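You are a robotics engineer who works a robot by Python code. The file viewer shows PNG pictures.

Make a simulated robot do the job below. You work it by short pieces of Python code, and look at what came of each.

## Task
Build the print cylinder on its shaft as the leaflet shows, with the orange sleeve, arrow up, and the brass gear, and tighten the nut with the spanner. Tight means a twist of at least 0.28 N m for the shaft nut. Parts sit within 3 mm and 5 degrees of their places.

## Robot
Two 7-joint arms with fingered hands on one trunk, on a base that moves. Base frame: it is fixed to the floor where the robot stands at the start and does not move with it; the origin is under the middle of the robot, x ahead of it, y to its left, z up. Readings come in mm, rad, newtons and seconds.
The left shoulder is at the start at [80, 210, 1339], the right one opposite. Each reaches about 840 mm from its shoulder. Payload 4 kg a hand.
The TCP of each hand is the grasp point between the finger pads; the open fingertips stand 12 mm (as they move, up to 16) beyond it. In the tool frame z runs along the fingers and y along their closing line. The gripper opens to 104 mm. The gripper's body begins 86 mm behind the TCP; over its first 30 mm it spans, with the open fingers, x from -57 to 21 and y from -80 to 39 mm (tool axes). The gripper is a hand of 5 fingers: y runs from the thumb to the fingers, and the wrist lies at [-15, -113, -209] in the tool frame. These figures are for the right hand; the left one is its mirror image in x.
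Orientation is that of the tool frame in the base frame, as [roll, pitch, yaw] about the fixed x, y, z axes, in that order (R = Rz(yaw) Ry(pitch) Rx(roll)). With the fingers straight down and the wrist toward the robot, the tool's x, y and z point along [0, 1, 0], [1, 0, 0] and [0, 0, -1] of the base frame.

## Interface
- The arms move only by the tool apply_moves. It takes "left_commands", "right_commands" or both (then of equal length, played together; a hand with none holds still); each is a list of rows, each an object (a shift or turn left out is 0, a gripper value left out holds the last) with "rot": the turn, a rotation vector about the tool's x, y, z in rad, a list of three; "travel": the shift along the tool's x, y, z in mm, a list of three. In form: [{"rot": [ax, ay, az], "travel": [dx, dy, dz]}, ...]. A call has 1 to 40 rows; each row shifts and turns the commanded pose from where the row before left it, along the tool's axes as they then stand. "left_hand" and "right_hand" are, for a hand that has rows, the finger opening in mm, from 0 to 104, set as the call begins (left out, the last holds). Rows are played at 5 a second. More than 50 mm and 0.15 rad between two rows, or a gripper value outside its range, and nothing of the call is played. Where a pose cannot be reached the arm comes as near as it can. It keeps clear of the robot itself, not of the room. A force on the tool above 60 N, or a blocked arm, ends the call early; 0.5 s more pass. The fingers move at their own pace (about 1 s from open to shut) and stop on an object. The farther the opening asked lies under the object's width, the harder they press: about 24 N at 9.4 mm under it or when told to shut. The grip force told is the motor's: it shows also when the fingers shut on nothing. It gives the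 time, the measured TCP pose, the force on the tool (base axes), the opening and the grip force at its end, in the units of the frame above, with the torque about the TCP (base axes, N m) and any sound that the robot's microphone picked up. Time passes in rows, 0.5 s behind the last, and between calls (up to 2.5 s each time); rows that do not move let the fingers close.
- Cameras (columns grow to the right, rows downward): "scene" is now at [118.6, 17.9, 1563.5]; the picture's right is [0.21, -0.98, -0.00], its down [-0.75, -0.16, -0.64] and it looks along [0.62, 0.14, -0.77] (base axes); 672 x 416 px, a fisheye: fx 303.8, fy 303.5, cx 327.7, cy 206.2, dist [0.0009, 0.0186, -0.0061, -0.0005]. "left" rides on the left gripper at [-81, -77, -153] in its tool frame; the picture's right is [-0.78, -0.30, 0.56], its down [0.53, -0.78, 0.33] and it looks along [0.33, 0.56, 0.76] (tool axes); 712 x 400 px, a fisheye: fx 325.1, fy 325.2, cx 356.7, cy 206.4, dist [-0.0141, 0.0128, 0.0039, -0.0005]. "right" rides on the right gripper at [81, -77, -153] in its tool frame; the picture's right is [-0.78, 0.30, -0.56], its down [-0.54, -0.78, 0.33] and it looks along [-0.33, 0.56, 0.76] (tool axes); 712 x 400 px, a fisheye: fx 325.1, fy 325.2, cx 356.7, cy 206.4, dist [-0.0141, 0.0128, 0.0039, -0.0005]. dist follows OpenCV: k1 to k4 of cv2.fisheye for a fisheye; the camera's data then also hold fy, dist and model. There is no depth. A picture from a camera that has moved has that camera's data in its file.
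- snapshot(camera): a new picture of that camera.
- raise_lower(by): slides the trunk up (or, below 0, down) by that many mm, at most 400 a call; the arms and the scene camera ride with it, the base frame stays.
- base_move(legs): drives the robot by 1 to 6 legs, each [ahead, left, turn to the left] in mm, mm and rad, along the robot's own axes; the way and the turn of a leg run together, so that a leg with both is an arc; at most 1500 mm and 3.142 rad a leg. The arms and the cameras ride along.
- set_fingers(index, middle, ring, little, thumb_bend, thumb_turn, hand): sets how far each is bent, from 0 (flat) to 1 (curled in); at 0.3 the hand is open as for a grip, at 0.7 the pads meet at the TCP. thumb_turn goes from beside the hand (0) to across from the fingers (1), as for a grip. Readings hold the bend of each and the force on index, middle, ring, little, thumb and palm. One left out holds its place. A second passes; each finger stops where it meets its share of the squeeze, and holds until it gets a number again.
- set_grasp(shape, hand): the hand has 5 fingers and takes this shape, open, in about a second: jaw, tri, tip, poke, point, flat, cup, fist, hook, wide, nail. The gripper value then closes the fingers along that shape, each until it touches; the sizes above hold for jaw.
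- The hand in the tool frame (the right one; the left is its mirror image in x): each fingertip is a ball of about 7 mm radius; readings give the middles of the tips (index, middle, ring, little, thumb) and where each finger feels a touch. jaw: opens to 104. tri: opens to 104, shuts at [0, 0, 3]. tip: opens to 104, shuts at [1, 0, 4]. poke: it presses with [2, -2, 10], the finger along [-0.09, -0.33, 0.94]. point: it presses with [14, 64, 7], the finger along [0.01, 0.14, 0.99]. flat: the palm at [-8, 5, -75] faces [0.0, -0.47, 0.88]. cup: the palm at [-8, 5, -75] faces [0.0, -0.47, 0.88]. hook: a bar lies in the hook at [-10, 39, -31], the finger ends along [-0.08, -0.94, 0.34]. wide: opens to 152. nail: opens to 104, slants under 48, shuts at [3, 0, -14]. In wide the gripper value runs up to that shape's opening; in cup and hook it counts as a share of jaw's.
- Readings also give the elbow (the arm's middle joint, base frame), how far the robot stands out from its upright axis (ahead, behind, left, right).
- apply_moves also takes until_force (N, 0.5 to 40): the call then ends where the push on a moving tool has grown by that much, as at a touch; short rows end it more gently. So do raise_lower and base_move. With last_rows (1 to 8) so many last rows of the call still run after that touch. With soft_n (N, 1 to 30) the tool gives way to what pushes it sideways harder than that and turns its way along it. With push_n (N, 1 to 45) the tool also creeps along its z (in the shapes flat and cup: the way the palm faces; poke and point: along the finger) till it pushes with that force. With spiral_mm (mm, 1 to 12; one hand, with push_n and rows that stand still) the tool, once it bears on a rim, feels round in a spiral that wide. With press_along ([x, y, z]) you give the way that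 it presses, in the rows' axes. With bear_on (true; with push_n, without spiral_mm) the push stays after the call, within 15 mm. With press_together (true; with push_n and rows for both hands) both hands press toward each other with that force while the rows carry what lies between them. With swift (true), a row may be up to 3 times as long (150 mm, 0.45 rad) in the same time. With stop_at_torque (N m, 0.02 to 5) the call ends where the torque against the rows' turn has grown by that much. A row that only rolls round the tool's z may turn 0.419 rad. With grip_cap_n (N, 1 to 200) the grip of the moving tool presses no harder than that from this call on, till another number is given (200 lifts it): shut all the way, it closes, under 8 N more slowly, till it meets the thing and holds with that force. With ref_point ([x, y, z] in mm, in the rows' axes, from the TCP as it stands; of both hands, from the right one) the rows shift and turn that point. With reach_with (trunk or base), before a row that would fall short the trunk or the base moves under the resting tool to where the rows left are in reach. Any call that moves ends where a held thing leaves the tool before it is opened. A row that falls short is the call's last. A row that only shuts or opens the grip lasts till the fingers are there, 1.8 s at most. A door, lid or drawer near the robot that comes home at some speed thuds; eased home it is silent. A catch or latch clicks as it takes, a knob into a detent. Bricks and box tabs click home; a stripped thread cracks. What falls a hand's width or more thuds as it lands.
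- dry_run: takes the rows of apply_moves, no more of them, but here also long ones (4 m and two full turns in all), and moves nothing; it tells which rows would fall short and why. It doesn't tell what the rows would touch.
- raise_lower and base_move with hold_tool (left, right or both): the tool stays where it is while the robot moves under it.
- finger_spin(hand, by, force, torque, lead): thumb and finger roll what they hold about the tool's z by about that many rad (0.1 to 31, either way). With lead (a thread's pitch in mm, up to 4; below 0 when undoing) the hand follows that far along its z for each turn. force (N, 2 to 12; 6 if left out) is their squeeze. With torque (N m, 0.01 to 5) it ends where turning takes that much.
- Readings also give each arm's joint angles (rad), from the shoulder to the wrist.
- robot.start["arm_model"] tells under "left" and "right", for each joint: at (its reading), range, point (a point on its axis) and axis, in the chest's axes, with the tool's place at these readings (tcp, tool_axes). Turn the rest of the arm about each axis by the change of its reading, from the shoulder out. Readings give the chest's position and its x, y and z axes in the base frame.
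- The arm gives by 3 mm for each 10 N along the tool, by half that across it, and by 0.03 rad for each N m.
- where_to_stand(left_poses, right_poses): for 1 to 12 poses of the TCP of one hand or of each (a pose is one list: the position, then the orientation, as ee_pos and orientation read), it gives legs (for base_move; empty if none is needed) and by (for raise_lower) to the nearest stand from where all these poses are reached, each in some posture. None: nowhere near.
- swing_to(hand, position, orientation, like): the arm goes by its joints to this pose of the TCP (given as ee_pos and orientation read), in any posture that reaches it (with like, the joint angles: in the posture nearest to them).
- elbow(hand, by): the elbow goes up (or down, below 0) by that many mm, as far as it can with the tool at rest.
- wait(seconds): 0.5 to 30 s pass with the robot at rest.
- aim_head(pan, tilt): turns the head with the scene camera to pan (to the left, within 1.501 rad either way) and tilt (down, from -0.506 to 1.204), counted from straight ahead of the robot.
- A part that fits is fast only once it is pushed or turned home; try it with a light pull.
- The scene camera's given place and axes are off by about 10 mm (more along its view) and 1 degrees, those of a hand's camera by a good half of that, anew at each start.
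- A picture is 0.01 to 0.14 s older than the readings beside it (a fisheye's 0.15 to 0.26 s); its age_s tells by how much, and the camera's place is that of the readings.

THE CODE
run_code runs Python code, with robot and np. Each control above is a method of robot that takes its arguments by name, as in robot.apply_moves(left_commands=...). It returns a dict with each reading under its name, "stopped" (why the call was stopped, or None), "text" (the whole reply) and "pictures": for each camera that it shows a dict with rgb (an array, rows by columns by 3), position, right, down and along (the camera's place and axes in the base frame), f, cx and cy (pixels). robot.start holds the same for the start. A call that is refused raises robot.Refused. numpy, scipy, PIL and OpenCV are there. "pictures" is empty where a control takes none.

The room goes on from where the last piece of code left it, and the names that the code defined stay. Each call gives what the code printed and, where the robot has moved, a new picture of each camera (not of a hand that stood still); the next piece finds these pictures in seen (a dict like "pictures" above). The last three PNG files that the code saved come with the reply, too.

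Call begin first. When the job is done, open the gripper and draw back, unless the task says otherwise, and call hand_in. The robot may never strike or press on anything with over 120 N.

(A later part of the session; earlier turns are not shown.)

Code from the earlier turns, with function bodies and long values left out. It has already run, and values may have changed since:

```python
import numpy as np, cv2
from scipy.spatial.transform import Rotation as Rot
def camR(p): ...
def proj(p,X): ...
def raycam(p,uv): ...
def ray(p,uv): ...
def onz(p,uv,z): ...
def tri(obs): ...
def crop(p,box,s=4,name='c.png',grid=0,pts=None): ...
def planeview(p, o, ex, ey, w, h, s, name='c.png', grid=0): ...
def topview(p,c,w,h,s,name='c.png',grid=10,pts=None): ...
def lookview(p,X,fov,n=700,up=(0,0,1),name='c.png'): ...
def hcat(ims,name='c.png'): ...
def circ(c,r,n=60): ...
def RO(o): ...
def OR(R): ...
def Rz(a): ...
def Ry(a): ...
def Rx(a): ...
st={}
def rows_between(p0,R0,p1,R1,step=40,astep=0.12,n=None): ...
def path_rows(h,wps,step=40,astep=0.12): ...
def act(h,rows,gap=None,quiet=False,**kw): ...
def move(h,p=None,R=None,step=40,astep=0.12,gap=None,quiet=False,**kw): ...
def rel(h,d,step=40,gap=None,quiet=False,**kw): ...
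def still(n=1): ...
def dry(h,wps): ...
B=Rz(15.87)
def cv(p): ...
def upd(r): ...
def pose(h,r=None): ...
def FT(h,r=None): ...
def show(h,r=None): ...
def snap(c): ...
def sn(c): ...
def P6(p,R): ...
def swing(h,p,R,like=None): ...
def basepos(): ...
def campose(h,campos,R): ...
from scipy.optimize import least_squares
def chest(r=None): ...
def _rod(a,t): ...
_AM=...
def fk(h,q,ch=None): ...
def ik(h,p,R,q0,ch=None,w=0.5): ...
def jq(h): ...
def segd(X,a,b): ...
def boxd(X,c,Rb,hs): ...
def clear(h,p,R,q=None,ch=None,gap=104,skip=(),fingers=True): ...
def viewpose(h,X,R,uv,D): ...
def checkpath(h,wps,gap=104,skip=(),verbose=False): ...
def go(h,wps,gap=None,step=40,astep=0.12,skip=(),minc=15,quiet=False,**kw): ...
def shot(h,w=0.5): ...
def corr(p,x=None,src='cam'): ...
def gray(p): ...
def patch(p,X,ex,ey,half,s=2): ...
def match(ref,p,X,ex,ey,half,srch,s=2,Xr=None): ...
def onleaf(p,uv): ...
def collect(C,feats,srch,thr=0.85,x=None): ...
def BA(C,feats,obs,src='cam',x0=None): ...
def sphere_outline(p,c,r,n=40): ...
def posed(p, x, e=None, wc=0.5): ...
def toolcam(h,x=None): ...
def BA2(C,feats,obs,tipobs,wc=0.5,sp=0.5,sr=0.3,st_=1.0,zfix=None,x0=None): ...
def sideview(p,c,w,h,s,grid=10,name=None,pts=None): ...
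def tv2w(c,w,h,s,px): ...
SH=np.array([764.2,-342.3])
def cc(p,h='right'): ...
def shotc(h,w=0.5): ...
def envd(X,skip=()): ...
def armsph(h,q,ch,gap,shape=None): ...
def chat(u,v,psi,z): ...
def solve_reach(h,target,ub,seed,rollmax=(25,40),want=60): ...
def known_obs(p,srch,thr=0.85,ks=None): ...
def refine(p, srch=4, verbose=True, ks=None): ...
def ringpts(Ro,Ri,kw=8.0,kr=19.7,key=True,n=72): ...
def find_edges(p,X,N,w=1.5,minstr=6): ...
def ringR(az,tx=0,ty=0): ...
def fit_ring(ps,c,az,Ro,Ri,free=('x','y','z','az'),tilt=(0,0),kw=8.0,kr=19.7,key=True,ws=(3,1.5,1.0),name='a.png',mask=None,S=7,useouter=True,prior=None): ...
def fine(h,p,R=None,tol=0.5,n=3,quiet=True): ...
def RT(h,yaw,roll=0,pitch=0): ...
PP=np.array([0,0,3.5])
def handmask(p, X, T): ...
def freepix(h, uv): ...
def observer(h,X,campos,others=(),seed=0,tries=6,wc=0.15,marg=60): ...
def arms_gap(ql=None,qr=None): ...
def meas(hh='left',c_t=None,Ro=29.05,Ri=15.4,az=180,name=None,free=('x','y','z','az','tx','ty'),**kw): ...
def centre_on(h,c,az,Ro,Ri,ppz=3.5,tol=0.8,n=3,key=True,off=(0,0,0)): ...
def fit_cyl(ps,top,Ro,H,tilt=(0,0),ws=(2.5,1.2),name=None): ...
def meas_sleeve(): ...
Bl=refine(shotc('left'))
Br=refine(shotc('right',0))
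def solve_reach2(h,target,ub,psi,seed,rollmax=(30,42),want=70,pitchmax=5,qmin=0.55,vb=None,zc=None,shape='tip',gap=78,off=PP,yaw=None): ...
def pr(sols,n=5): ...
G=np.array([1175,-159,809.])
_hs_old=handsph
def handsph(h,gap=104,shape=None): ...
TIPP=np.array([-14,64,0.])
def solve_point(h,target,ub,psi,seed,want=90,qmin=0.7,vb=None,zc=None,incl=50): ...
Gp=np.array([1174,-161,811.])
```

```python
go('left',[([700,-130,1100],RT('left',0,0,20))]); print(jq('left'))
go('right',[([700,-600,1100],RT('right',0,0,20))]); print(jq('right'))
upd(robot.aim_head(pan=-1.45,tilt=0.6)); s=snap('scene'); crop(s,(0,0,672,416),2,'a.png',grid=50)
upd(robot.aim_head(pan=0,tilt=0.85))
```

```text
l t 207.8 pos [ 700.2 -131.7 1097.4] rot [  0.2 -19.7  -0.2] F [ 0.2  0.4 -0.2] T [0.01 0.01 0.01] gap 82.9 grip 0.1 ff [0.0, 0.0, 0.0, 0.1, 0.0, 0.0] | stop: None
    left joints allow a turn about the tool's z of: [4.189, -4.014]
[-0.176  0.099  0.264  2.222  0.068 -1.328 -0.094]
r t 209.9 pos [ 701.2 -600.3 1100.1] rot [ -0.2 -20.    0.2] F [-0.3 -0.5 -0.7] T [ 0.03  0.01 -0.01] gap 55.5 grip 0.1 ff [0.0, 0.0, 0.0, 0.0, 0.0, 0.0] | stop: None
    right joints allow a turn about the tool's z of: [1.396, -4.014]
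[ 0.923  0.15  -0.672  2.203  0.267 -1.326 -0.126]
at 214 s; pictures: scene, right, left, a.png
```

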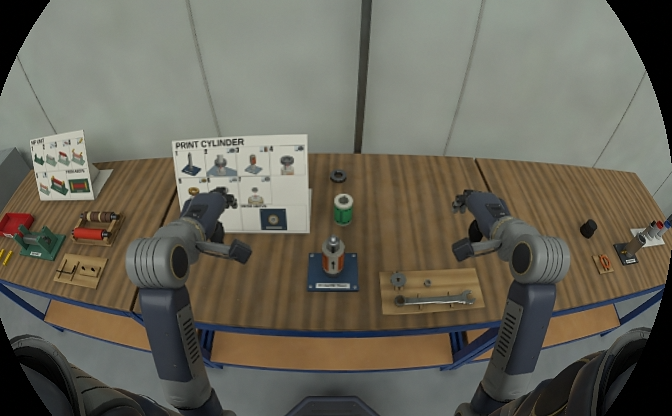

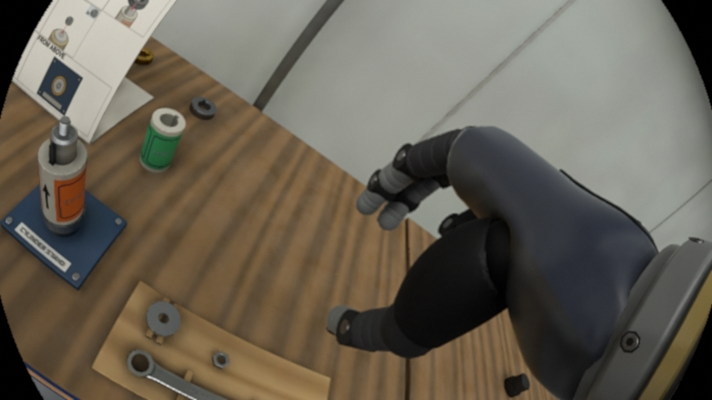

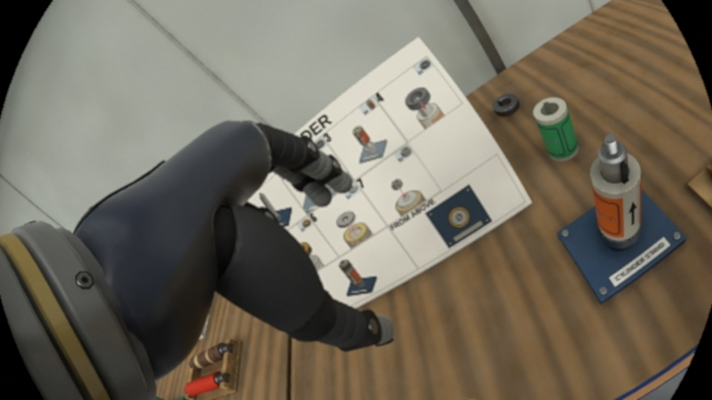

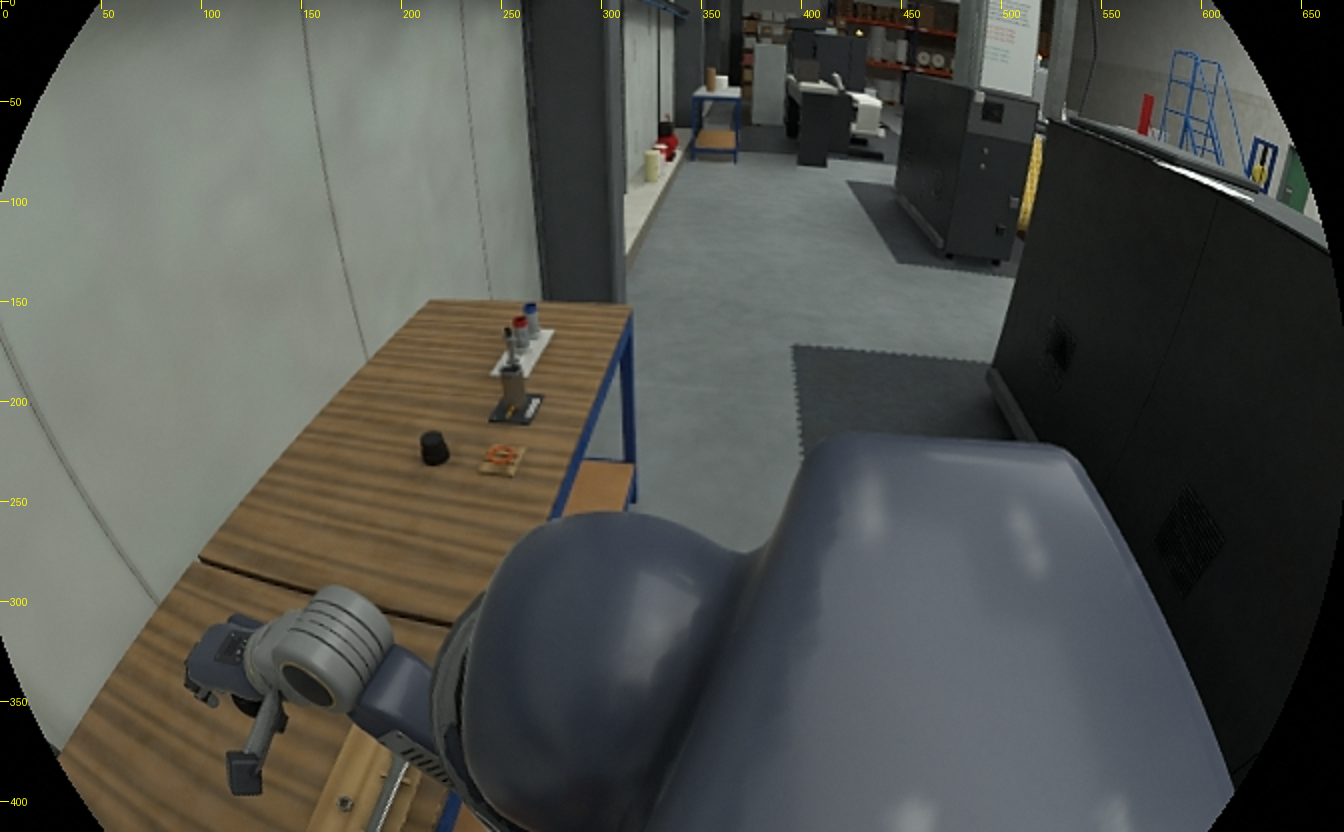

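```python
print('cabinet foot',onz(s,[(494,188),(508,220)],0),'mat corner',onz(s,(396,173),0))
ch=chat(335,-370,-90,1065)
Rg=RT('left',20,-42,5); print(np.degrees(np.arcsin(Rg[2,0])),np.degrees(np.arcsin(Rg[2,1])))
pg=G-Rg@PP
for q3 in (1.0,1.3,1.6,1.85,2.0):
    q0=np.array([1.57,1.47,q3,0.44,-2.7+(1.86-q3),-0.66,0.24]); q,e=ik('left',pg,Rg,q0,ch,w=0.05)
    p,R,pts,X,r=armsph('left',q,ch,78,'tip'); d=envd(X)
    print(q.round(2),round(e,1),pts[3].round(),{k:round(float((v-r).min())) for k,v in d.items()})
```

```text
cabinet foot [[-1270.72  -3357.038     0.   ]
 [-1212.293 -2737.        0.   ]] mat corner [ -113.685 -3503.473     0.   ]
41.803988448889214 5.0
[ 1.59  1.29  1.1   0.44 -1.82 -0.77  0.07] 0.0 [ 832. -462.  975.] {'table': -2, 'wall': 50, 'leaflet': 43, 'strut': 39, 'shaft': 39, 'stack': 32, 'green': 21}
[ 1.57  1.35  1.38  0.44 -2.12 -0.72  0.11] 0.0 [ 838. -470.  997.] {'table': -2, 'wall': 50, 'leaflet': 44, 'strut': 39, 'shaft': 50, 'stack': 45, 'green': 33}
[ 1.57  1.41  1.65  0.44 -2.43 -0.67  0.17] 0.0 [ 842. -471. 1019.] {'table': -2, 'wall': 50, 'leaflet': 43, 'strut': 39, 'shaft': 58, 'stack': 54, 'green': 44}
[ 1.58  1.46  1.85  0.44 -2.69 -0.65  0.23] 0.0 [ 844. -468. 1037.] {'table': -2, 'wall': 50, 'leaflet': 42, 'strut': 39, 'shaft': 62, 'stack': 61, 'green': 50}
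[ 1.59  1.48  1.97  0.44 -2.83 -0.64  0.27] 0.0 [ 845. -464. 1046.] {'table': -2, 'wall': 50, 'leaflet': 42, 'strut': 39, 'shaft': 64, 'stack': 63, 'green': 53}
at 214 s; pictures: none, as the robot has not moved
```

```python
def base_to(u,v,psi,**kw):
    u0,v0,a0=basepos(); d=Rz(-a0)@np.array([u-u0,v-v0,0])
    legs=[]
    if np.hypot(d[0],d[1])>2: legs.append([float(d[0]),float(d[1]),0])
    if abs(psi-a0)>0.3: legs.append([0,0,float(np.radians(psi-a0))])
    if legs:
        r=upd(robot.base_move(legs=legs,**kw)); print('base',np.round(basepos(),1),r['stopped'],[l for l in r['text'].split('\n') if not l.startswith(('left_','right_','time_s','trunk','robot x','chest','head'))])
base_to(222,-344,-90)
base_to(300,-370,-90)
upd(robot.aim_head(pan=1.45,tilt=0.9))
```

```text
base [ 228.5 -345.9  -88.1] None ['stands out: [536.0, 270.0, 284.0, 323.0]']
base [ 301.5 -367.6  -89.6] None ['stands out: [537.0, 270.0, 284.0, 323.0]']
at 222 s; pictures: scene, right, left
```

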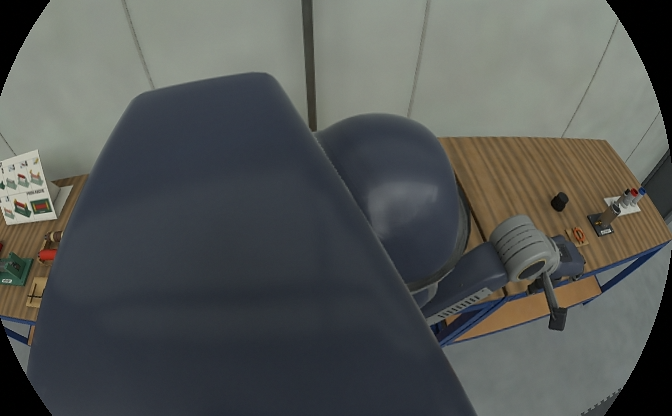

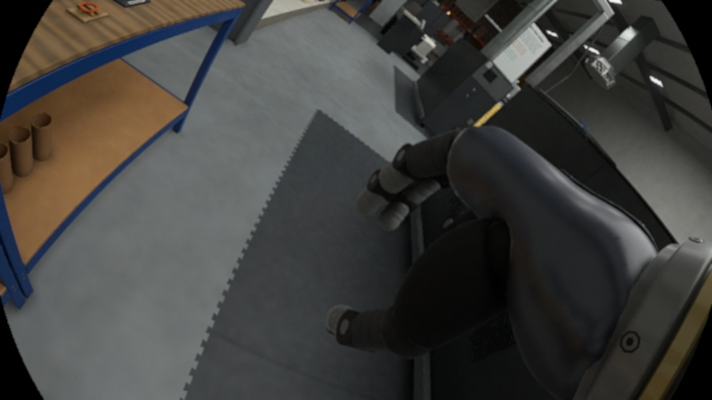

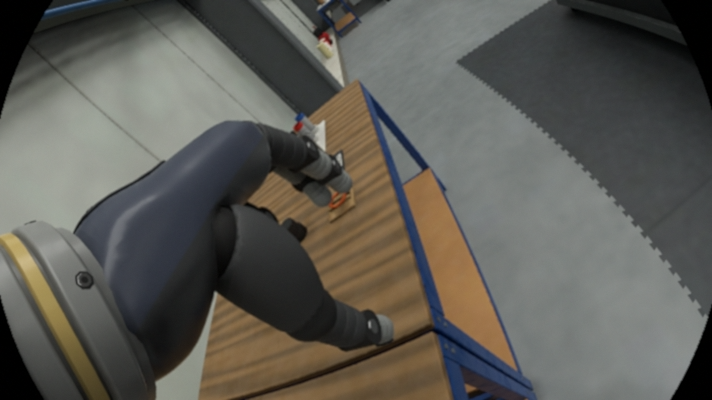

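```python
upd(robot.aim_head(pan=0.6,tilt=0.9))
go('left',[([640,-830,1050],RT('left',-90,0,-5))]); print(jq('left'))
A=shotc('left'); print(A['position'])
a=topview(A,[520,-560,235],600,400,2.2,'a.png',grid=20)
```

```text
l t 225.3 pos [ 638.5 -830.7 1052.7] rot [ -0.1   5.  -90.1] F [ 0.6 -1.  -0.4] T [-0.    0.02  0.02] gap 82.9 grip 0.1 ff [0.0, 0.0, 0.0, 0.1, 0.0, 0.0] | stop: None
    left joints allow a turn about the tool's z of: [3.142, -3.665]
[ 0.148  0.466  0.386  1.855  0.113 -1.805 -0.492]
[ 562.717 -761.528 1203.126]
at 226 s; pictures: scene, left, a.png
```

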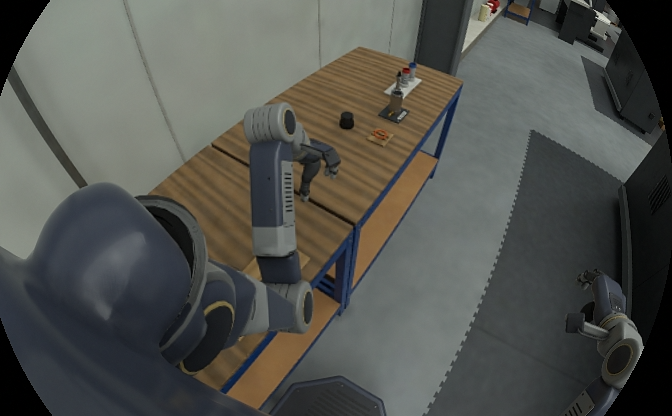

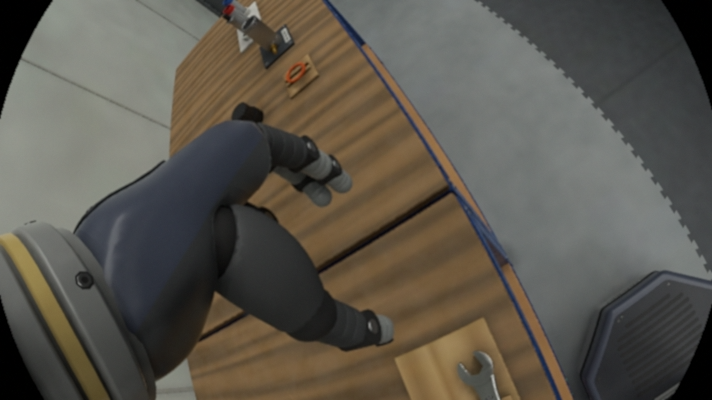

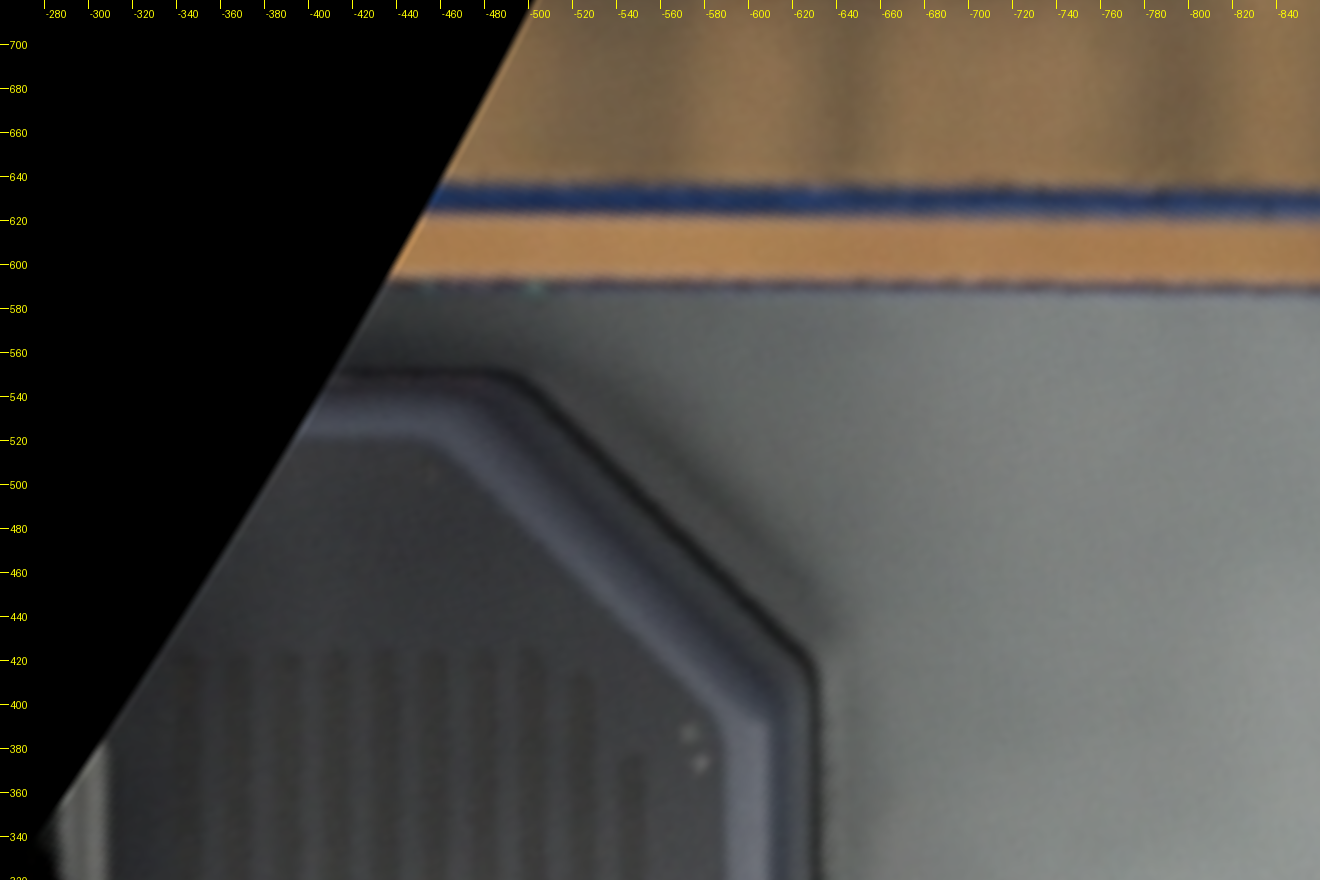

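```python
r=upd(robot.base_move(legs=[[0,20,0]])); print(np.round(basepos(),1),r['stopped'])
u0=basepos()[0]
r=upd(robot.base_move(legs=[[0,float(330-u0),0]])); print(np.round(basepos(),1),r['stopped'])
A=shotc('left'); a=topview(A,[560,-520,235],300,120,4,'a.png',grid=20)
upd(robot.set_grasp(shape='tip',hand='left'))
wps=[([850,-750,1100],RT('left',-45,0,5)),([950,-600,1130],RT('left',-5,-15,5))]
print(checkpath('left',wps,verbose=True)); print(chest())
```

```text
[ 316.5 -371.4  -89.7] None
[ 316.5 -371.3  -89.7] stopped in leg 1: the robot was blocked (the scanner: something stands in the base's way); the commanded pose is now the measured one
   [ 850. -750. 1100.] [ 0.41  0.56  0.57  1.9  -0.13 -1.65 -0.3 ] 0.0 (210.3, 'table', 'upper')
   [ 950. -600. 1130.] [ 0.61  0.69  0.5   1.8  -0.75 -1.64 -0.09] 0.0 (231.1, 'table', 'upper')
((201.3, 'table', 'upper'), np.float64(0.0))
(array([ 316.336, -371.254, 1339.   ]), array([[ 0.008,  1.   ,  0.   ],
       [-1.   ,  0.008, -0.002],
       [-0.002, -0.   ,  1.   ]]))
at 231 s; pictures: scene, right, left, a.png
```

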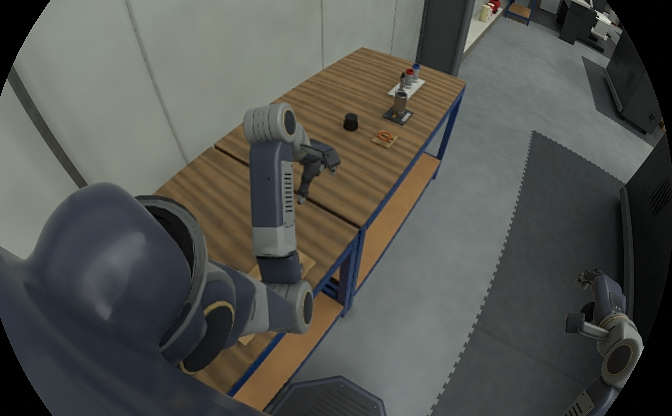

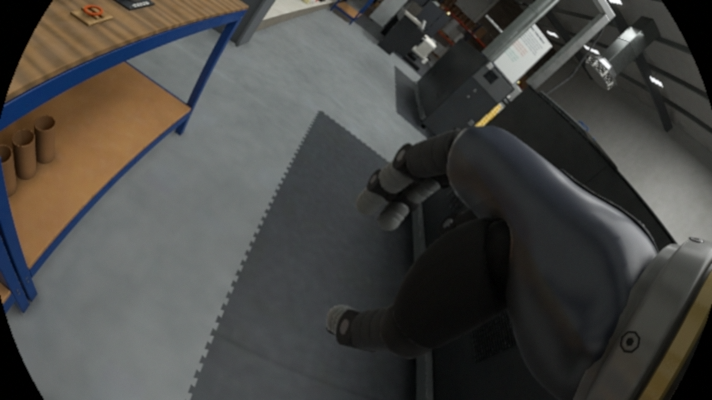

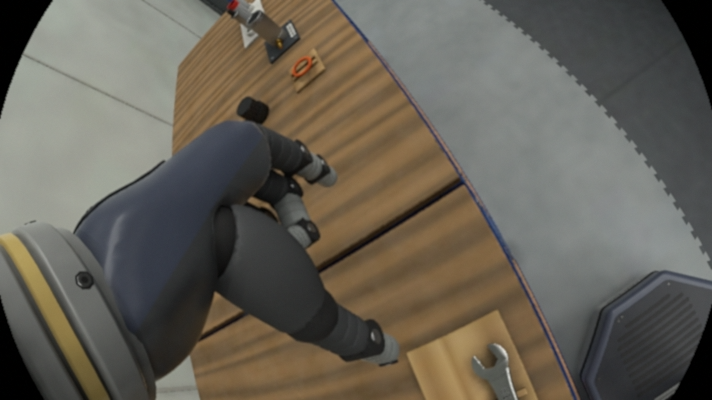

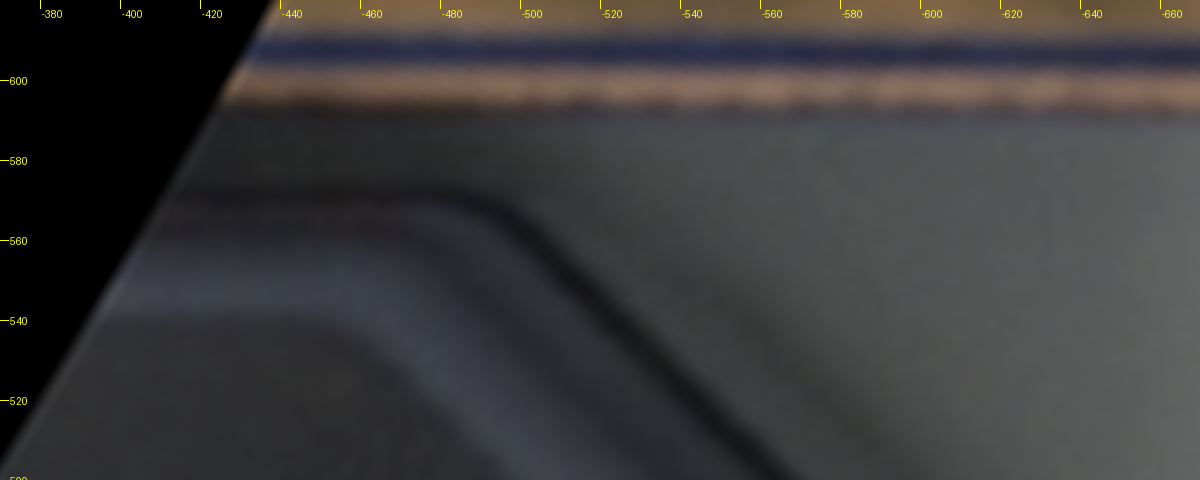

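```python
ub=316.5
print('diameter pinch'); pr([solve_reach2('left',G,ub,-89.7,s,rollmax=(30,47),pitchmax=6,want=55,qmin=0.45) for s in range(6)],2)
print('wall pinch'); pr([solve_reach2('left',G+[0,0,2],ub,-89.7,s,rollmax=(30,33),pitchmax=12,gap=34,off=np.array([0,20,3.5]),want=65) for s in range(6)],2)
print('point'); pr([solve_point('left',np.array([1168,-164,811.]),ub,-89.7,s,want=70,qmin=0.6,incl=45) for s in range(8)],3)
```

```text
diameter pinch
left 31.4 base [ 316. -362.  -90. 1053.] yaw 17 roll -43 pitch 6 err 2.0 {'wall': 52, 'leaflet': 36, 'strut': 37, 'shaft': 49, 'green': 40} [ 1.57  1.47  1.84  0.4  -2.69 -0.63  0.21] [[826.0, -458.0, 1027.0], [1089.0, -326.0, 963.0]]
left 31.4 base [ 316. -362.  -90. 1053.] yaw 17 roll -43 pitch 6 err 2.0 {'wall': 52, 'leaflet': 36, 'strut': 37, 'shaft': 49, 'green': 40} [ 1.57  1.47  1.84  0.4  -2.69 -0.63  0.21] [[826.0, -458.0, 1027.0], [1089.0, -326.0, 963.0]]
wall pinch
left 69.9 base [ 316. -361.  -90. 1054.] yaw 32 roll -33 pitch 11 err 3.3 {'wall': 72, 'leaflet': 47, 'strut': 37, 'shaft': 58, 'green': 44} [ 1.53  1.47  1.82  0.44 -2.71 -0.75  0.52] [[826.0, -470.0, 1030.0], [1089.0, -340.0, 968.0]]
left 69.9 base [ 316. -361.  -90. 1054.] yaw 32 roll -33 pitch 11 err 3.3 {'wall': 72, 'leaflet': 47, 'strut': 37, 'shaft': 58, 'green': 44} [ 1.53  1.47  1.82  0.44 -2.71 -0.75  0.52] [[826.0, -470.0, 1030.0], [1089.0, -340.0, 968.0]]
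point
left 85.4 base [ 316. -353.  -90. 1038.] yaw 32 roll -45 pitch -2 err 3.3 {'table': 25, 'wall': 103, 'leaflet': 64, 'strut': 25, 'shaft': 64, 'green': 57} [ 1.44  1.51  1.68  0.49 -2.53 -1.02  0.22] [[822.0, -489.0, 1021.0], [1093.0, -364.0, 987.0]]
left 85.4 base [ 316. -353.  -90. 1038.] yaw 32 roll -45 pitch -2 err 3.3 {'table': 25, 'wall': 103, 'leaflet': 64, 'strut': 25, 'shaft': 64, 'green': 57} [ 1.44  1.51  1.68  0.49 -2.53 -1.02  0.22] [[822.0, -489.0, 1021.0], [1093.0, -364.0, 987.0]]
left 95.0 base [ 316. -307.  -90. 1063.] yaw 130 roll 36 pitch -29 err 4.5 {'table': 19, 'wall': 95, 'leaflet': 33, 'strut': 23, 'shaft': 60, 'green': 98} [ 1.46  1.62  2.16  0.45  0.47  0.99 -0.52] [[823.0, -433.0, 1089.0], [1099.0, -338.0, 1019.0]]
at 231 s; pictures: none, as the robot has not moved
```

```python
def state(h='left',skip=()):
    q=jq(h); p,R,pts,X,r=armsph(h,q,chest(),st[h+'_finger_gap']); X=X+(pose(h)[0]-p); d=envd(X,skip)
    if 'table' in d: d['table']=d['table']+np.where(r<12.5,99,0)
    cl={k:round(float((v-r).min())) for k,v in d.items()}
    print('   q',q.round(2),'elbow',(B.T@st[h+'_elbow']).round(),'wrist',pts[5].round(),'chest z',round(chest()[0][2]),cl); return cl
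go('left',[([850,-750,1130],RT('left',-45,0,5)),([1030,-560,1220],RT('left',5,-25,5))],gap=80); state()
```

```text
l t 236.3 pos [1031.7 -559.7 1223.5] rot [25.1 -4.8  5.2] F [-0.5  0.5  0.9] T [-0.02  0.02  0.01] gap 77.6 grip 0.0 ff [0.0, 0.1, 0.1, 0.0, 0.1, 0.1] | stop: None
    left joints allow a turn about the tool's z of: [2.094, -1.396] / stops so far: 1
   q [ 0.88  1.07  0.32  1.4  -0.96 -1.7  -0.1 ] elbow [ 723. -611. 1174.] wrist [ 910. -643. 1409.] chest z 1338 {'table': 311, 'wall': 200, 'leaflet': 318, 'strut': 427, 'shaft': 264, 'stack': 263, 'green': 355}
at 236 s; pictures: scene, left
```

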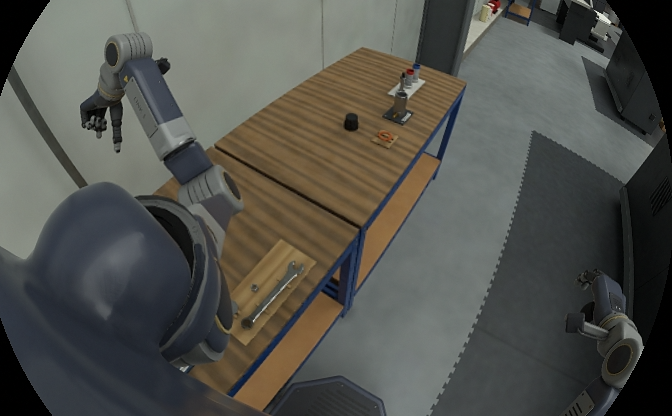

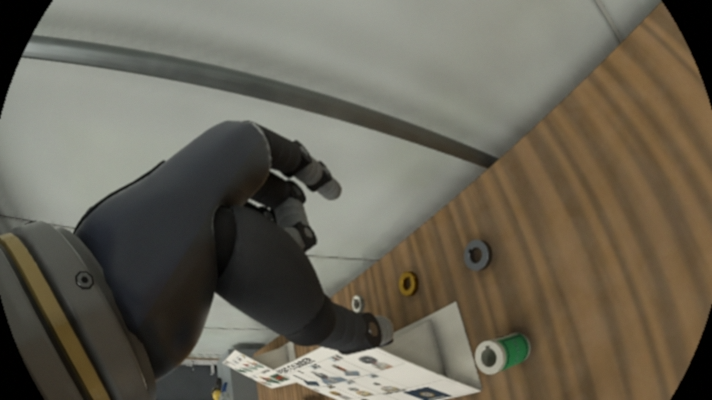

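```python
A=shotc('left'); print('white gear',onz(A,(357,303),815),'brass',onz(A,(407,284),817),'pipe',onz(A,(495,163),801))
r=upd(robot.elbow(hand='left',by=150)); show('left'); state()
```

```text
white gear [1212.523   69.991  815.   ] brass [1178.741 -158.122  817.   ] pipe [1288.201 -479.089  801.   ]
l t 238.7 pos [1032.2 -560.5 1223.1] rot [25.1 -4.9  5.1] F [-0.4  0.1 -1. ] T [-0.02 -0.02 -0.05] gap 77.6 grip 0.0 ff [0.1, 0.1, 0.0, 0.0, 0.0, 0.0] | stop: None
    stops so far: 1
   q [ 0.41  1.56  1.3   1.4  -1.79 -1.04 -0.23] elbow [ 630. -731. 1331.] wrist [ 911. -643. 1409.] chest z 1338 {'table': 451, 'wall': 199, 'leaflet': 318, 'strut': 428, 'shaft': 371, 'stack': 374, 'green': 355}
at 239 s; pictures: scene
```

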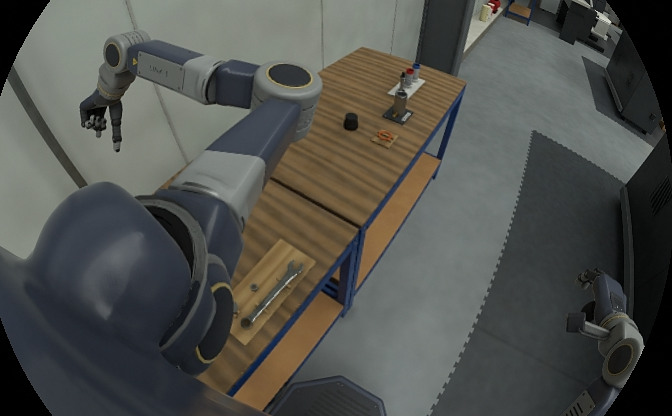

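```python
r=upd(robot.raise_lower(by=-150)); print(r['stopped']); state()
r=upd(robot.raise_lower(by=float(1056-chest()[0][2]))); show('left'); state()
Rg=RT('left',5,-25,0); S2=np.array([1146,-364,809.])
wps=[(S2+[-20,-60,110],Rg),(S2+[0,0,60],Rg),(S2-Rg@PP,Rg)]
print(checkpath('left',wps,gap=78,verbose=True,skip=('table',)))
```

```text
None
   q [ 0.41  1.57  1.3   1.39 -1.8  -1.04 -0.23] elbow [ 631. -726. 1178.] wrist [ 911. -641. 1259.] chest z 1186 {'table': 302, 'wall': 199, 'leaflet': 259, 'strut': 359, 'shaft': 258, 'stack': 258, 'green': 233}
l t 243.3 pos [1032.6 -560.1  942.7] rot [25.1 -4.9  5.1] F [-0.1  0.7 -0.8] T [ 0.03 -0.01  0.03] gap 77.6 grip 0.1 ff [0.1, 0.0, 0.0, 0.1, 0.0, 0.0] | stop: None
    stops so far: 1
   q [ 0.41  1.56  1.3   1.39 -1.79 -1.04 -0.23] elbow [ 630. -731. 1051.] wrist [ 910. -642. 1131.] chest z 1060 {'table': 171, 'wall': 199, 'leaflet': 255, 'strut': 330, 'shaft': 192, 'stack': 186, 'green': 161}
   [1126. -424.  919.] [ 0.91  1.61  1.42  1.06 -1.69 -0.98 -0.43] 0.0 (101.2, 'green', 'hand')
   [1146. -364.  869.] [ 1.07  1.54  1.49  0.98 -1.61 -0.86 -0.51] 0.0 (83.3, 'wall', 'hand')
   [1146. -365.  812.] [ 1.07  1.44  1.54  0.96 -1.57 -0.77 -0.47] 0.0 (83.2, 'wall', 'hand')
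((83.2, 'wall', 'hand'), np.float64(0.0))
at 243 s; pictures: scene, right, left
```

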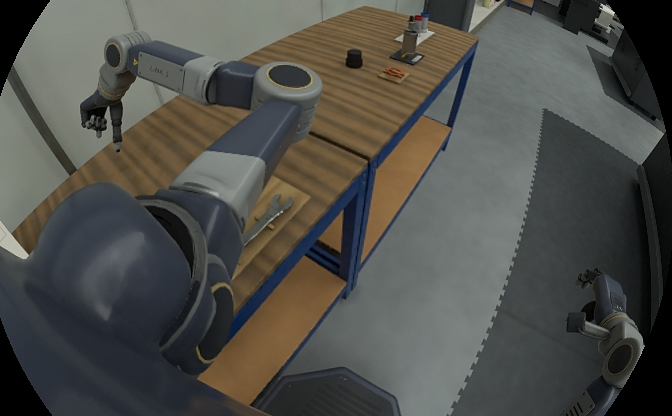

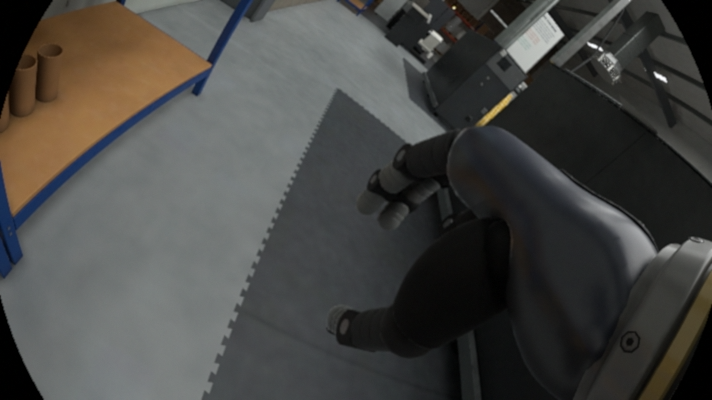

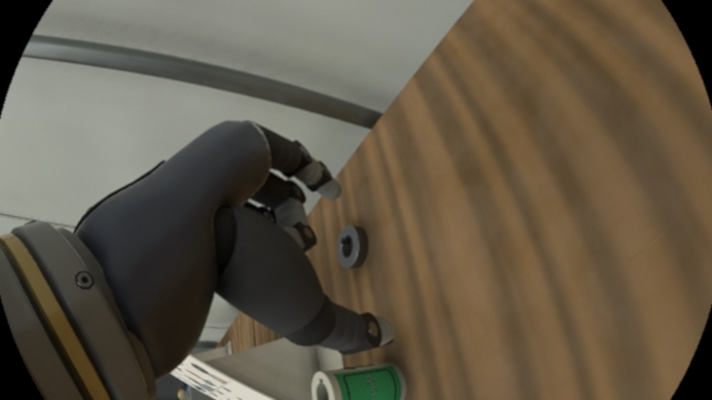

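```python
def creep(h,p1,R1,step=45,minc=18,skip=(),**kw):
    p0,R0=pose(h); p1=np.array(p1,float); rv=Rot.from_matrix(R0.T@R1).as_rotvec()
    n=max(1,int(np.ceil(np.linalg.norm(p1-p0)/step)),int(np.ceil(np.linalg.norm(rv)/0.2)))
    for i in range(1,n+1):
        p=p0+(p1-p0)*i/n; R=R0@Rot.from_rotvec(rv*i/n).as_matrix()
        q,e=ik(h,p,R,jq(h),w=0.1); _,_,_,X,rr=armsph(h,q,chest(),st[h+'_finger_gap']); d=envd(X,skip)
        if 'table' in d: d['table']=d['table']+np.where(rr<12.5,99,0)
        c={k:float((v-rr).min()) for k,v in d.items()}
        if min(c.values())<minc or e>3: print('NOT GOING',p.round(),round(e,1),q.round(2),{k:round(v) for k,v in c.items()}); return False
        r=move(h,p,R,step=12,astep=0.05,quiet=True,**kw); cl=state(h,skip)
        if r['stopped'] or 'out of reach' in r['text']: show(h); return False
    show(h); return True
Rg=RT('left',5,-20,0)
ok=creep('left',S2+[-10,-40,100],Rg,step=60)
A1=shotc('left')
ok=ok and creep('left',S2+[0,0,40],Rg)
A2=shotc('left')
c3,az3,par=fit_ring([A1,A2],[1146,-364,816.5],32,29.05,15.4,kw=7.6,kr=18.8,ws=(4,2,1))
```

```text
q [ 0.53  1.58  1.34  1.37 -1.72 -1.   -0.34] elbow [ 665. -715. 1057.] wrist [ 936. -598. 1125.] chest z 1060 {'table': 166, 'wall': 176, 'leaflet': 216, 'strut': 288, 'shaft': 192, 'stack': 186, 'green': 127}
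   q [ 0.69  1.61  1.4   1.27 -1.67 -0.99 -0.41] elbow [ 704. -691. 1065.] wrist [ 973. -555. 1119.] chest z 1058 {'table': 155, 'wall': 144, 'leaflet': 191, 'strut': 250, 'shaft': 186, 'stack': 180, 'green': 107}
   q [ 0.83  1.64  1.45  1.17 -1.66 -0.96 -0.47] elbow [ 739. -662. 1079.] wrist [1000. -513. 1116.] chest z 1058 {'table': 151, 'wall': 118, 'leaflet': 165, 'strut': 214, 'shaft': 178, 'stack': 173, 'green': 98}
   q [ 1.    1.64  1.48  1.04 -1.61 -0.97 -0.5 ] elbow [ 767. -625. 1076.] wrist [1029. -467. 1109.] chest z 1058 {'table': 142, 'wall': 96, 'leaflet': 129, 'strut': 178, 'shaft': 163, 'stack': 158, 'green': 98}
l t 249.4 pos [1133.6 -402.3  906.6] rot [20.1  0.3  5.1] F [ 0.3 -0.1 -0.7] T [-0.02 -0.01  0.01] gap 77.6 grip 0.1 ff [0.0, 0.1, 0.1, 0.0, 0.0, 0.1] | stop: None
    left joints allow a turn about the tool's z of: [1.222, -1.396] / stops so far: 1
   q [ 1.04  1.59  1.5   1.02 -1.56 -0.92 -0.53] elbow [ 780. -616. 1063.] wrist [1034. -450. 1084.] chest z 1058 {'table': 116, 'wall': 89, 'leaflet': 119, 'strut': 166, 'shaft': 156, 'stack': 151, 'green': 94}
   q [ 1.1   1.56  1.57  1.   -1.52 -0.84 -0.59] elbow [ 786. -597. 1053.] wrist [1038. -423. 1051.] chest z 1057 {'table': 84, 'wall': 84, 'leaflet': 100, 'strut': 146, 'shaft': 144, 'stack': 139, 'green': 92}
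l t 252.8 pos [1145.9 -361.3  848.5] rot [19.8 -0.1  4.6] F [0.4 0.3 0.4] T [-0.03  0.03  0.01] gap 77.6 grip 0.1 ff [0.1, 0.0, 0.0, 0.0, 0.0, 0.0] | stop: None
    left joints allow a turn about the tool's z of: [1.222, -1.222] / stops so far: 1
ring {'x': 1148.75, 'y': -364.37, 'z': 816.62, 'az': 32.85} n 285 med 0.31
at 253 s; pictures: scene, left, a.png
```

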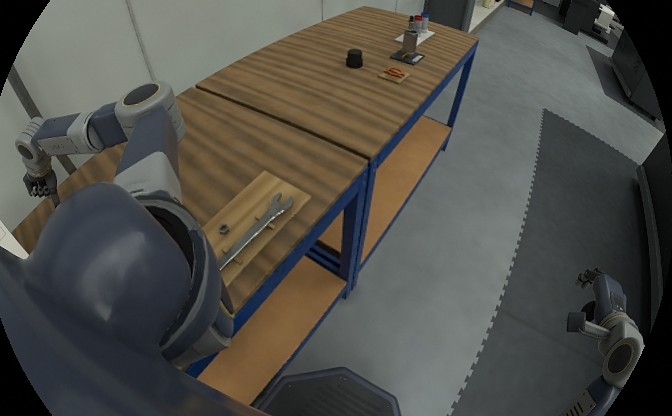

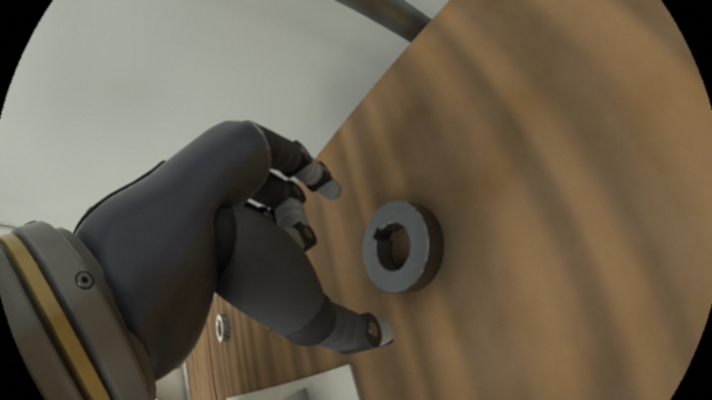

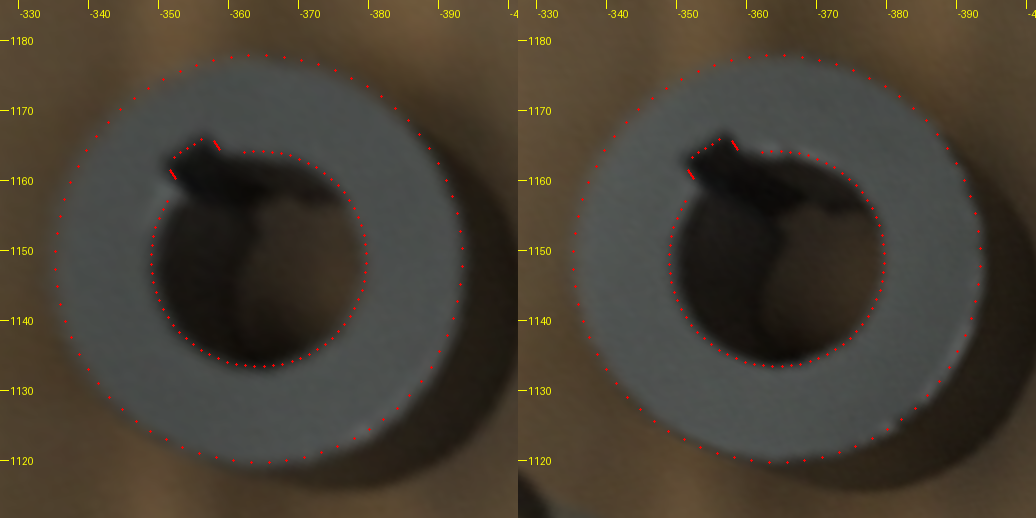

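```python
def pinch_pick(h,c,az,Rg,Ro=29.05,Ri=15.4,cap=14,zb=810.0,gap=40,key=True):
    tgt=np.array([c[0],c[1],zb])-Rg@PP
    move(h,tgt+[0,0,16],Rg,step=8,quiet=True)
    r=move(h,tgt,Rg,step=2,until_force=3)
    cc,a=centre_on(h,c,az,Ro,Ri,tol=1.0,key=key)
    t,R=pose(h); print('   tips',(t+np.array(st[h+'_fingertips'])@R.T)[[0,4]].round(1).tolist())
    return cc,a
Rg=RT('left',-5,-20,0)
cc_,a=pinch_pick('left',c3,az3,Rg); state()
```

```text
l t 256.4 pos [1149.6 -365.9  813.9] rot [20.  -0.2 -5.1] F [-0.2  1.   0. ] T [0.02 0.02 0.03] gap 77.6 grip 0.0 ff [0.0, 0.0, 0.0, 0.1, 0.0, 0.1] | stop: None
    left joints allow a turn about the tool's z of: [1.047, -1.396] / stops so far: 1
ring {'x': 1148.18, 'y': -364.27, 'az': 33.01} n 133 med 0.2
   d [-2.22 -0.06  0.  ]
ring {'x': 1148.86, 'y': -363.73, 'az': 33.5} n 139 med 0.28
   d [0.27 0.59 0.  ]
   tips [[1193.5, -368.5, 809.0], [1099.3, -360.7, 809.2]]
   q [ 1.12  1.54  1.68  1.03 -1.35 -0.76 -0.91] elbow [ 790. -595. 1047.] wrist [1029. -410. 1014.] chest z 1056 {'table': 48, 'wall': 84, 'leaflet': 87, 'strut': 152, 'shaft': 142, 'stack': 137, 'green': 74}
at 258 s; pictures: scene, left
```

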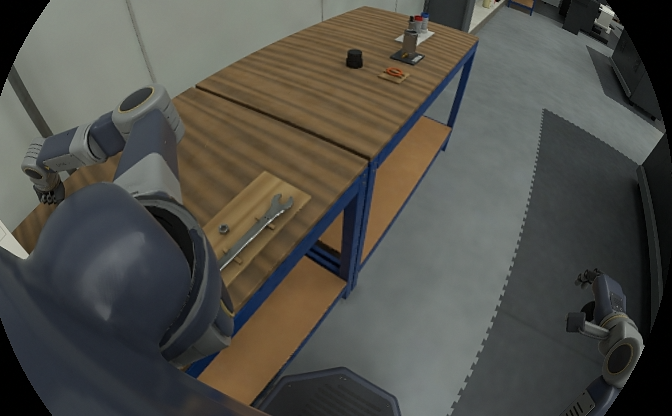

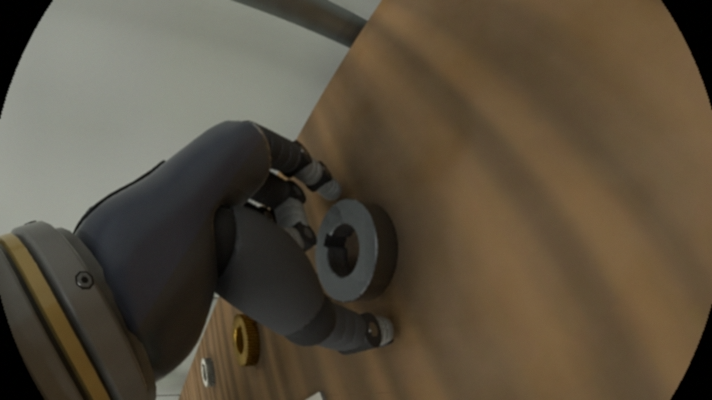

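```python
act('left',still(2),gap=40,grip_cap_n=14)
zg=pose('left')[0][2]
rel('left',[0,0,35],step=6)
Rs=RT('left',20,-20,0)
wps=[([1100,-480,850],RT('left',5,-20,0)),([950,-620,850],Rs),([950,-620,814],Rs)]
print(checkpath('left',wps,gap=58,verbose=True,skip=('table',)))
```

```text
l t 259.5 pos [1147.2 -365.8  813.1] rot [20.  -0.2 -5.1] F [ 1.2 -0.5  1.1] T [-0.    0.02  0.01] gap 52.2 grip 14.3 ff [14.4, 0.0, 0.0, 0.0, 13.4, 0.1] | stop: None
    left joints allow a turn about the tool's z of: [1.047, -1.571] / stops so far: 1
l t 261.1 pos [1145.8 -364.2  847.5] rot [20.  -0.2 -5.1] F [-0.4  0.3 -1.8] T [-0.03 -0.02  0.03] gap 52.0 grip 14.0 ff [13.6, 0.1, 0.0, 0.0, 13.6, 0.0] | stop: None
    left joints allow a turn about the tool's z of: [1.047, -1.571] / stops so far: 1
   [1100. -480.  850.] [ 0.75  1.52  1.51  1.2  -1.61 -0.89 -0.37] 0.0 (108.8, 'green', 'hand')
   [ 950. -620.  850.] [ 0.19  1.4   1.38  1.43 -1.88 -1.2   0.27] 0.0 (172.4, 'green', 'hand')
   [ 950. -620.  814.] [ 0.18  1.33  1.43  1.42 -1.84 -1.16  0.31] 0.0 (170.3, 'green', 'hand')
((82.4, 'green', 'hand'), np.float64(0.0))
at 261 s; pictures: scene, left
```

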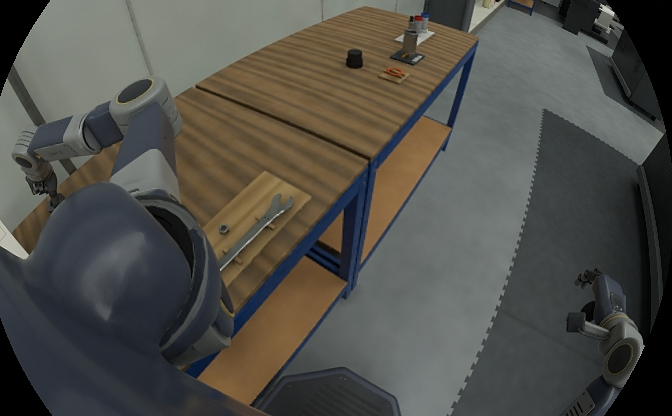

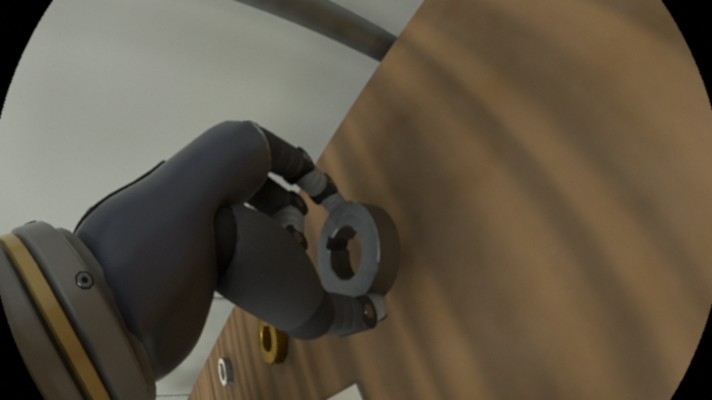

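```python
Rs=RT('left',35,-20,0)
ok=creep('left',[1100,-480,850],RT('left',5,-20,0),step=70) and creep('left',[890,-590,850],Rs,step=70)
if ok:
    move('left',[890,-590,zg+6],Rs,step=6,quiet=True)
    r=rel('left',[0,0,-10],step=1.2,until_force=3)
```

```text
q [ 0.92  1.56  1.58  1.15 -1.48 -0.84 -0.66] elbow [ 760. -641. 1054.] wrist [1011. -475. 1050.] chest z 1056 {'table': 84, 'wall': 107, 'leaflet': 148, 'strut': 196, 'shaft': 167, 'stack': 162, 'green': 88}
   q [ 0.75  1.53  1.53  1.2  -1.62 -0.88 -0.38] elbow [ 720. -676. 1042.] wrist [ 992. -543. 1053.] chest z 1058 {'table': 85, 'wall': 130, 'leaflet': 203, 'strut': 247, 'shaft': 182, 'stack': 176, 'green': 110}
l t 264.4 pos [1099.4 -480.8  850.1] rot [20.2  0.   4.9] F [ 0.1 -0.  -2.3] T [ 0.05 -0.    0.  ] gap 51.3 grip 14.3 ff [14.1, 0.1, 0.1, 0.0, 14.2, 0.0] | stop: None
    left joints allow a turn about the tool's z of: [1.571, -1.396] / stops so far: 1
   q [ 0.56  1.49  1.49  1.36 -1.71 -0.95 -0.18] elbow [ 673. -710. 1034.] wrist [ 949. -584. 1053.] chest z 1058 {'table': 86, 'wall': 181, 'leaflet': 214, 'strut': 273, 'shaft': 190, 'stack': 183, 'green': 102}
   q [ 0.39  1.45  1.45  1.48 -1.8  -1.04  0.02] elbow [ 626. -730. 1017.] wrist [ 905. -623. 1053.] chest z 1058 {'table': 86, 'wall': 237, 'leaflet': 223, 'strut': 296, 'shaft': 193, 'stack': 187, 'green': 92}
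   q [ 0.24  1.41  1.42  1.53 -1.88 -1.18  0.24] elbow [ 583. -736. 1004.] wrist [ 871. -662. 1053.] chest z 1058 {'table': 85, 'wall': 285, 'leaflet': 246, 'strut': 324, 'shaft': 192, 'stack': 186, 'green': 115}
   q [ 0.09  1.37  1.39  1.58 -1.96 -1.33  0.44] elbow [ 541. -739.  993.] wrist [ 831. -698. 1051.] chest z 1059 {'table': 84, 'wall': 340, 'leaflet': 278, 'strut': 359, 'shaft': 192, 'stack': 186, 'green': 150}
l t 270.3 pos [ 890.8 -589.   849.4] rot [20.1 -0.1 34.6] F [ 0.6 -0.2 -1.8] T [ 0.01  0.02 -0.01] gap 51.5 grip 14.0 ff [13.6, 0.0, 0.1, 0.1, 13.6, 0.0] | stop: None
    left joints allow a turn about the tool's z of: [1.745, -1.396] / stops so far: 1
l t 273.9 pos [ 892.2 -591.9  812.6] rot [19.6 -0.1 35.1] F [ 0.4 -1.1  0. ] T [-0.02 -0.   -0.02] gap 51.5 grip 14.1 ff [13.9, 0.1, 0.1, 0.0, 13.9, 0.0] | stop: stopped in row 8 (left hand): the force on the tool changed by as much as was asked; the commanded pose now lies on the row's line, as far along as the tool got
    left joints allow a turn about the tool's z of: [3.491, -1.396] / stops so far: 1 / stopped in row 8 (left hand): the force on the tool changed by as much as was asked; the commanded pose now lies on the row's line, as far along as the tool got
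at 274 s; pictures: scene, left
```

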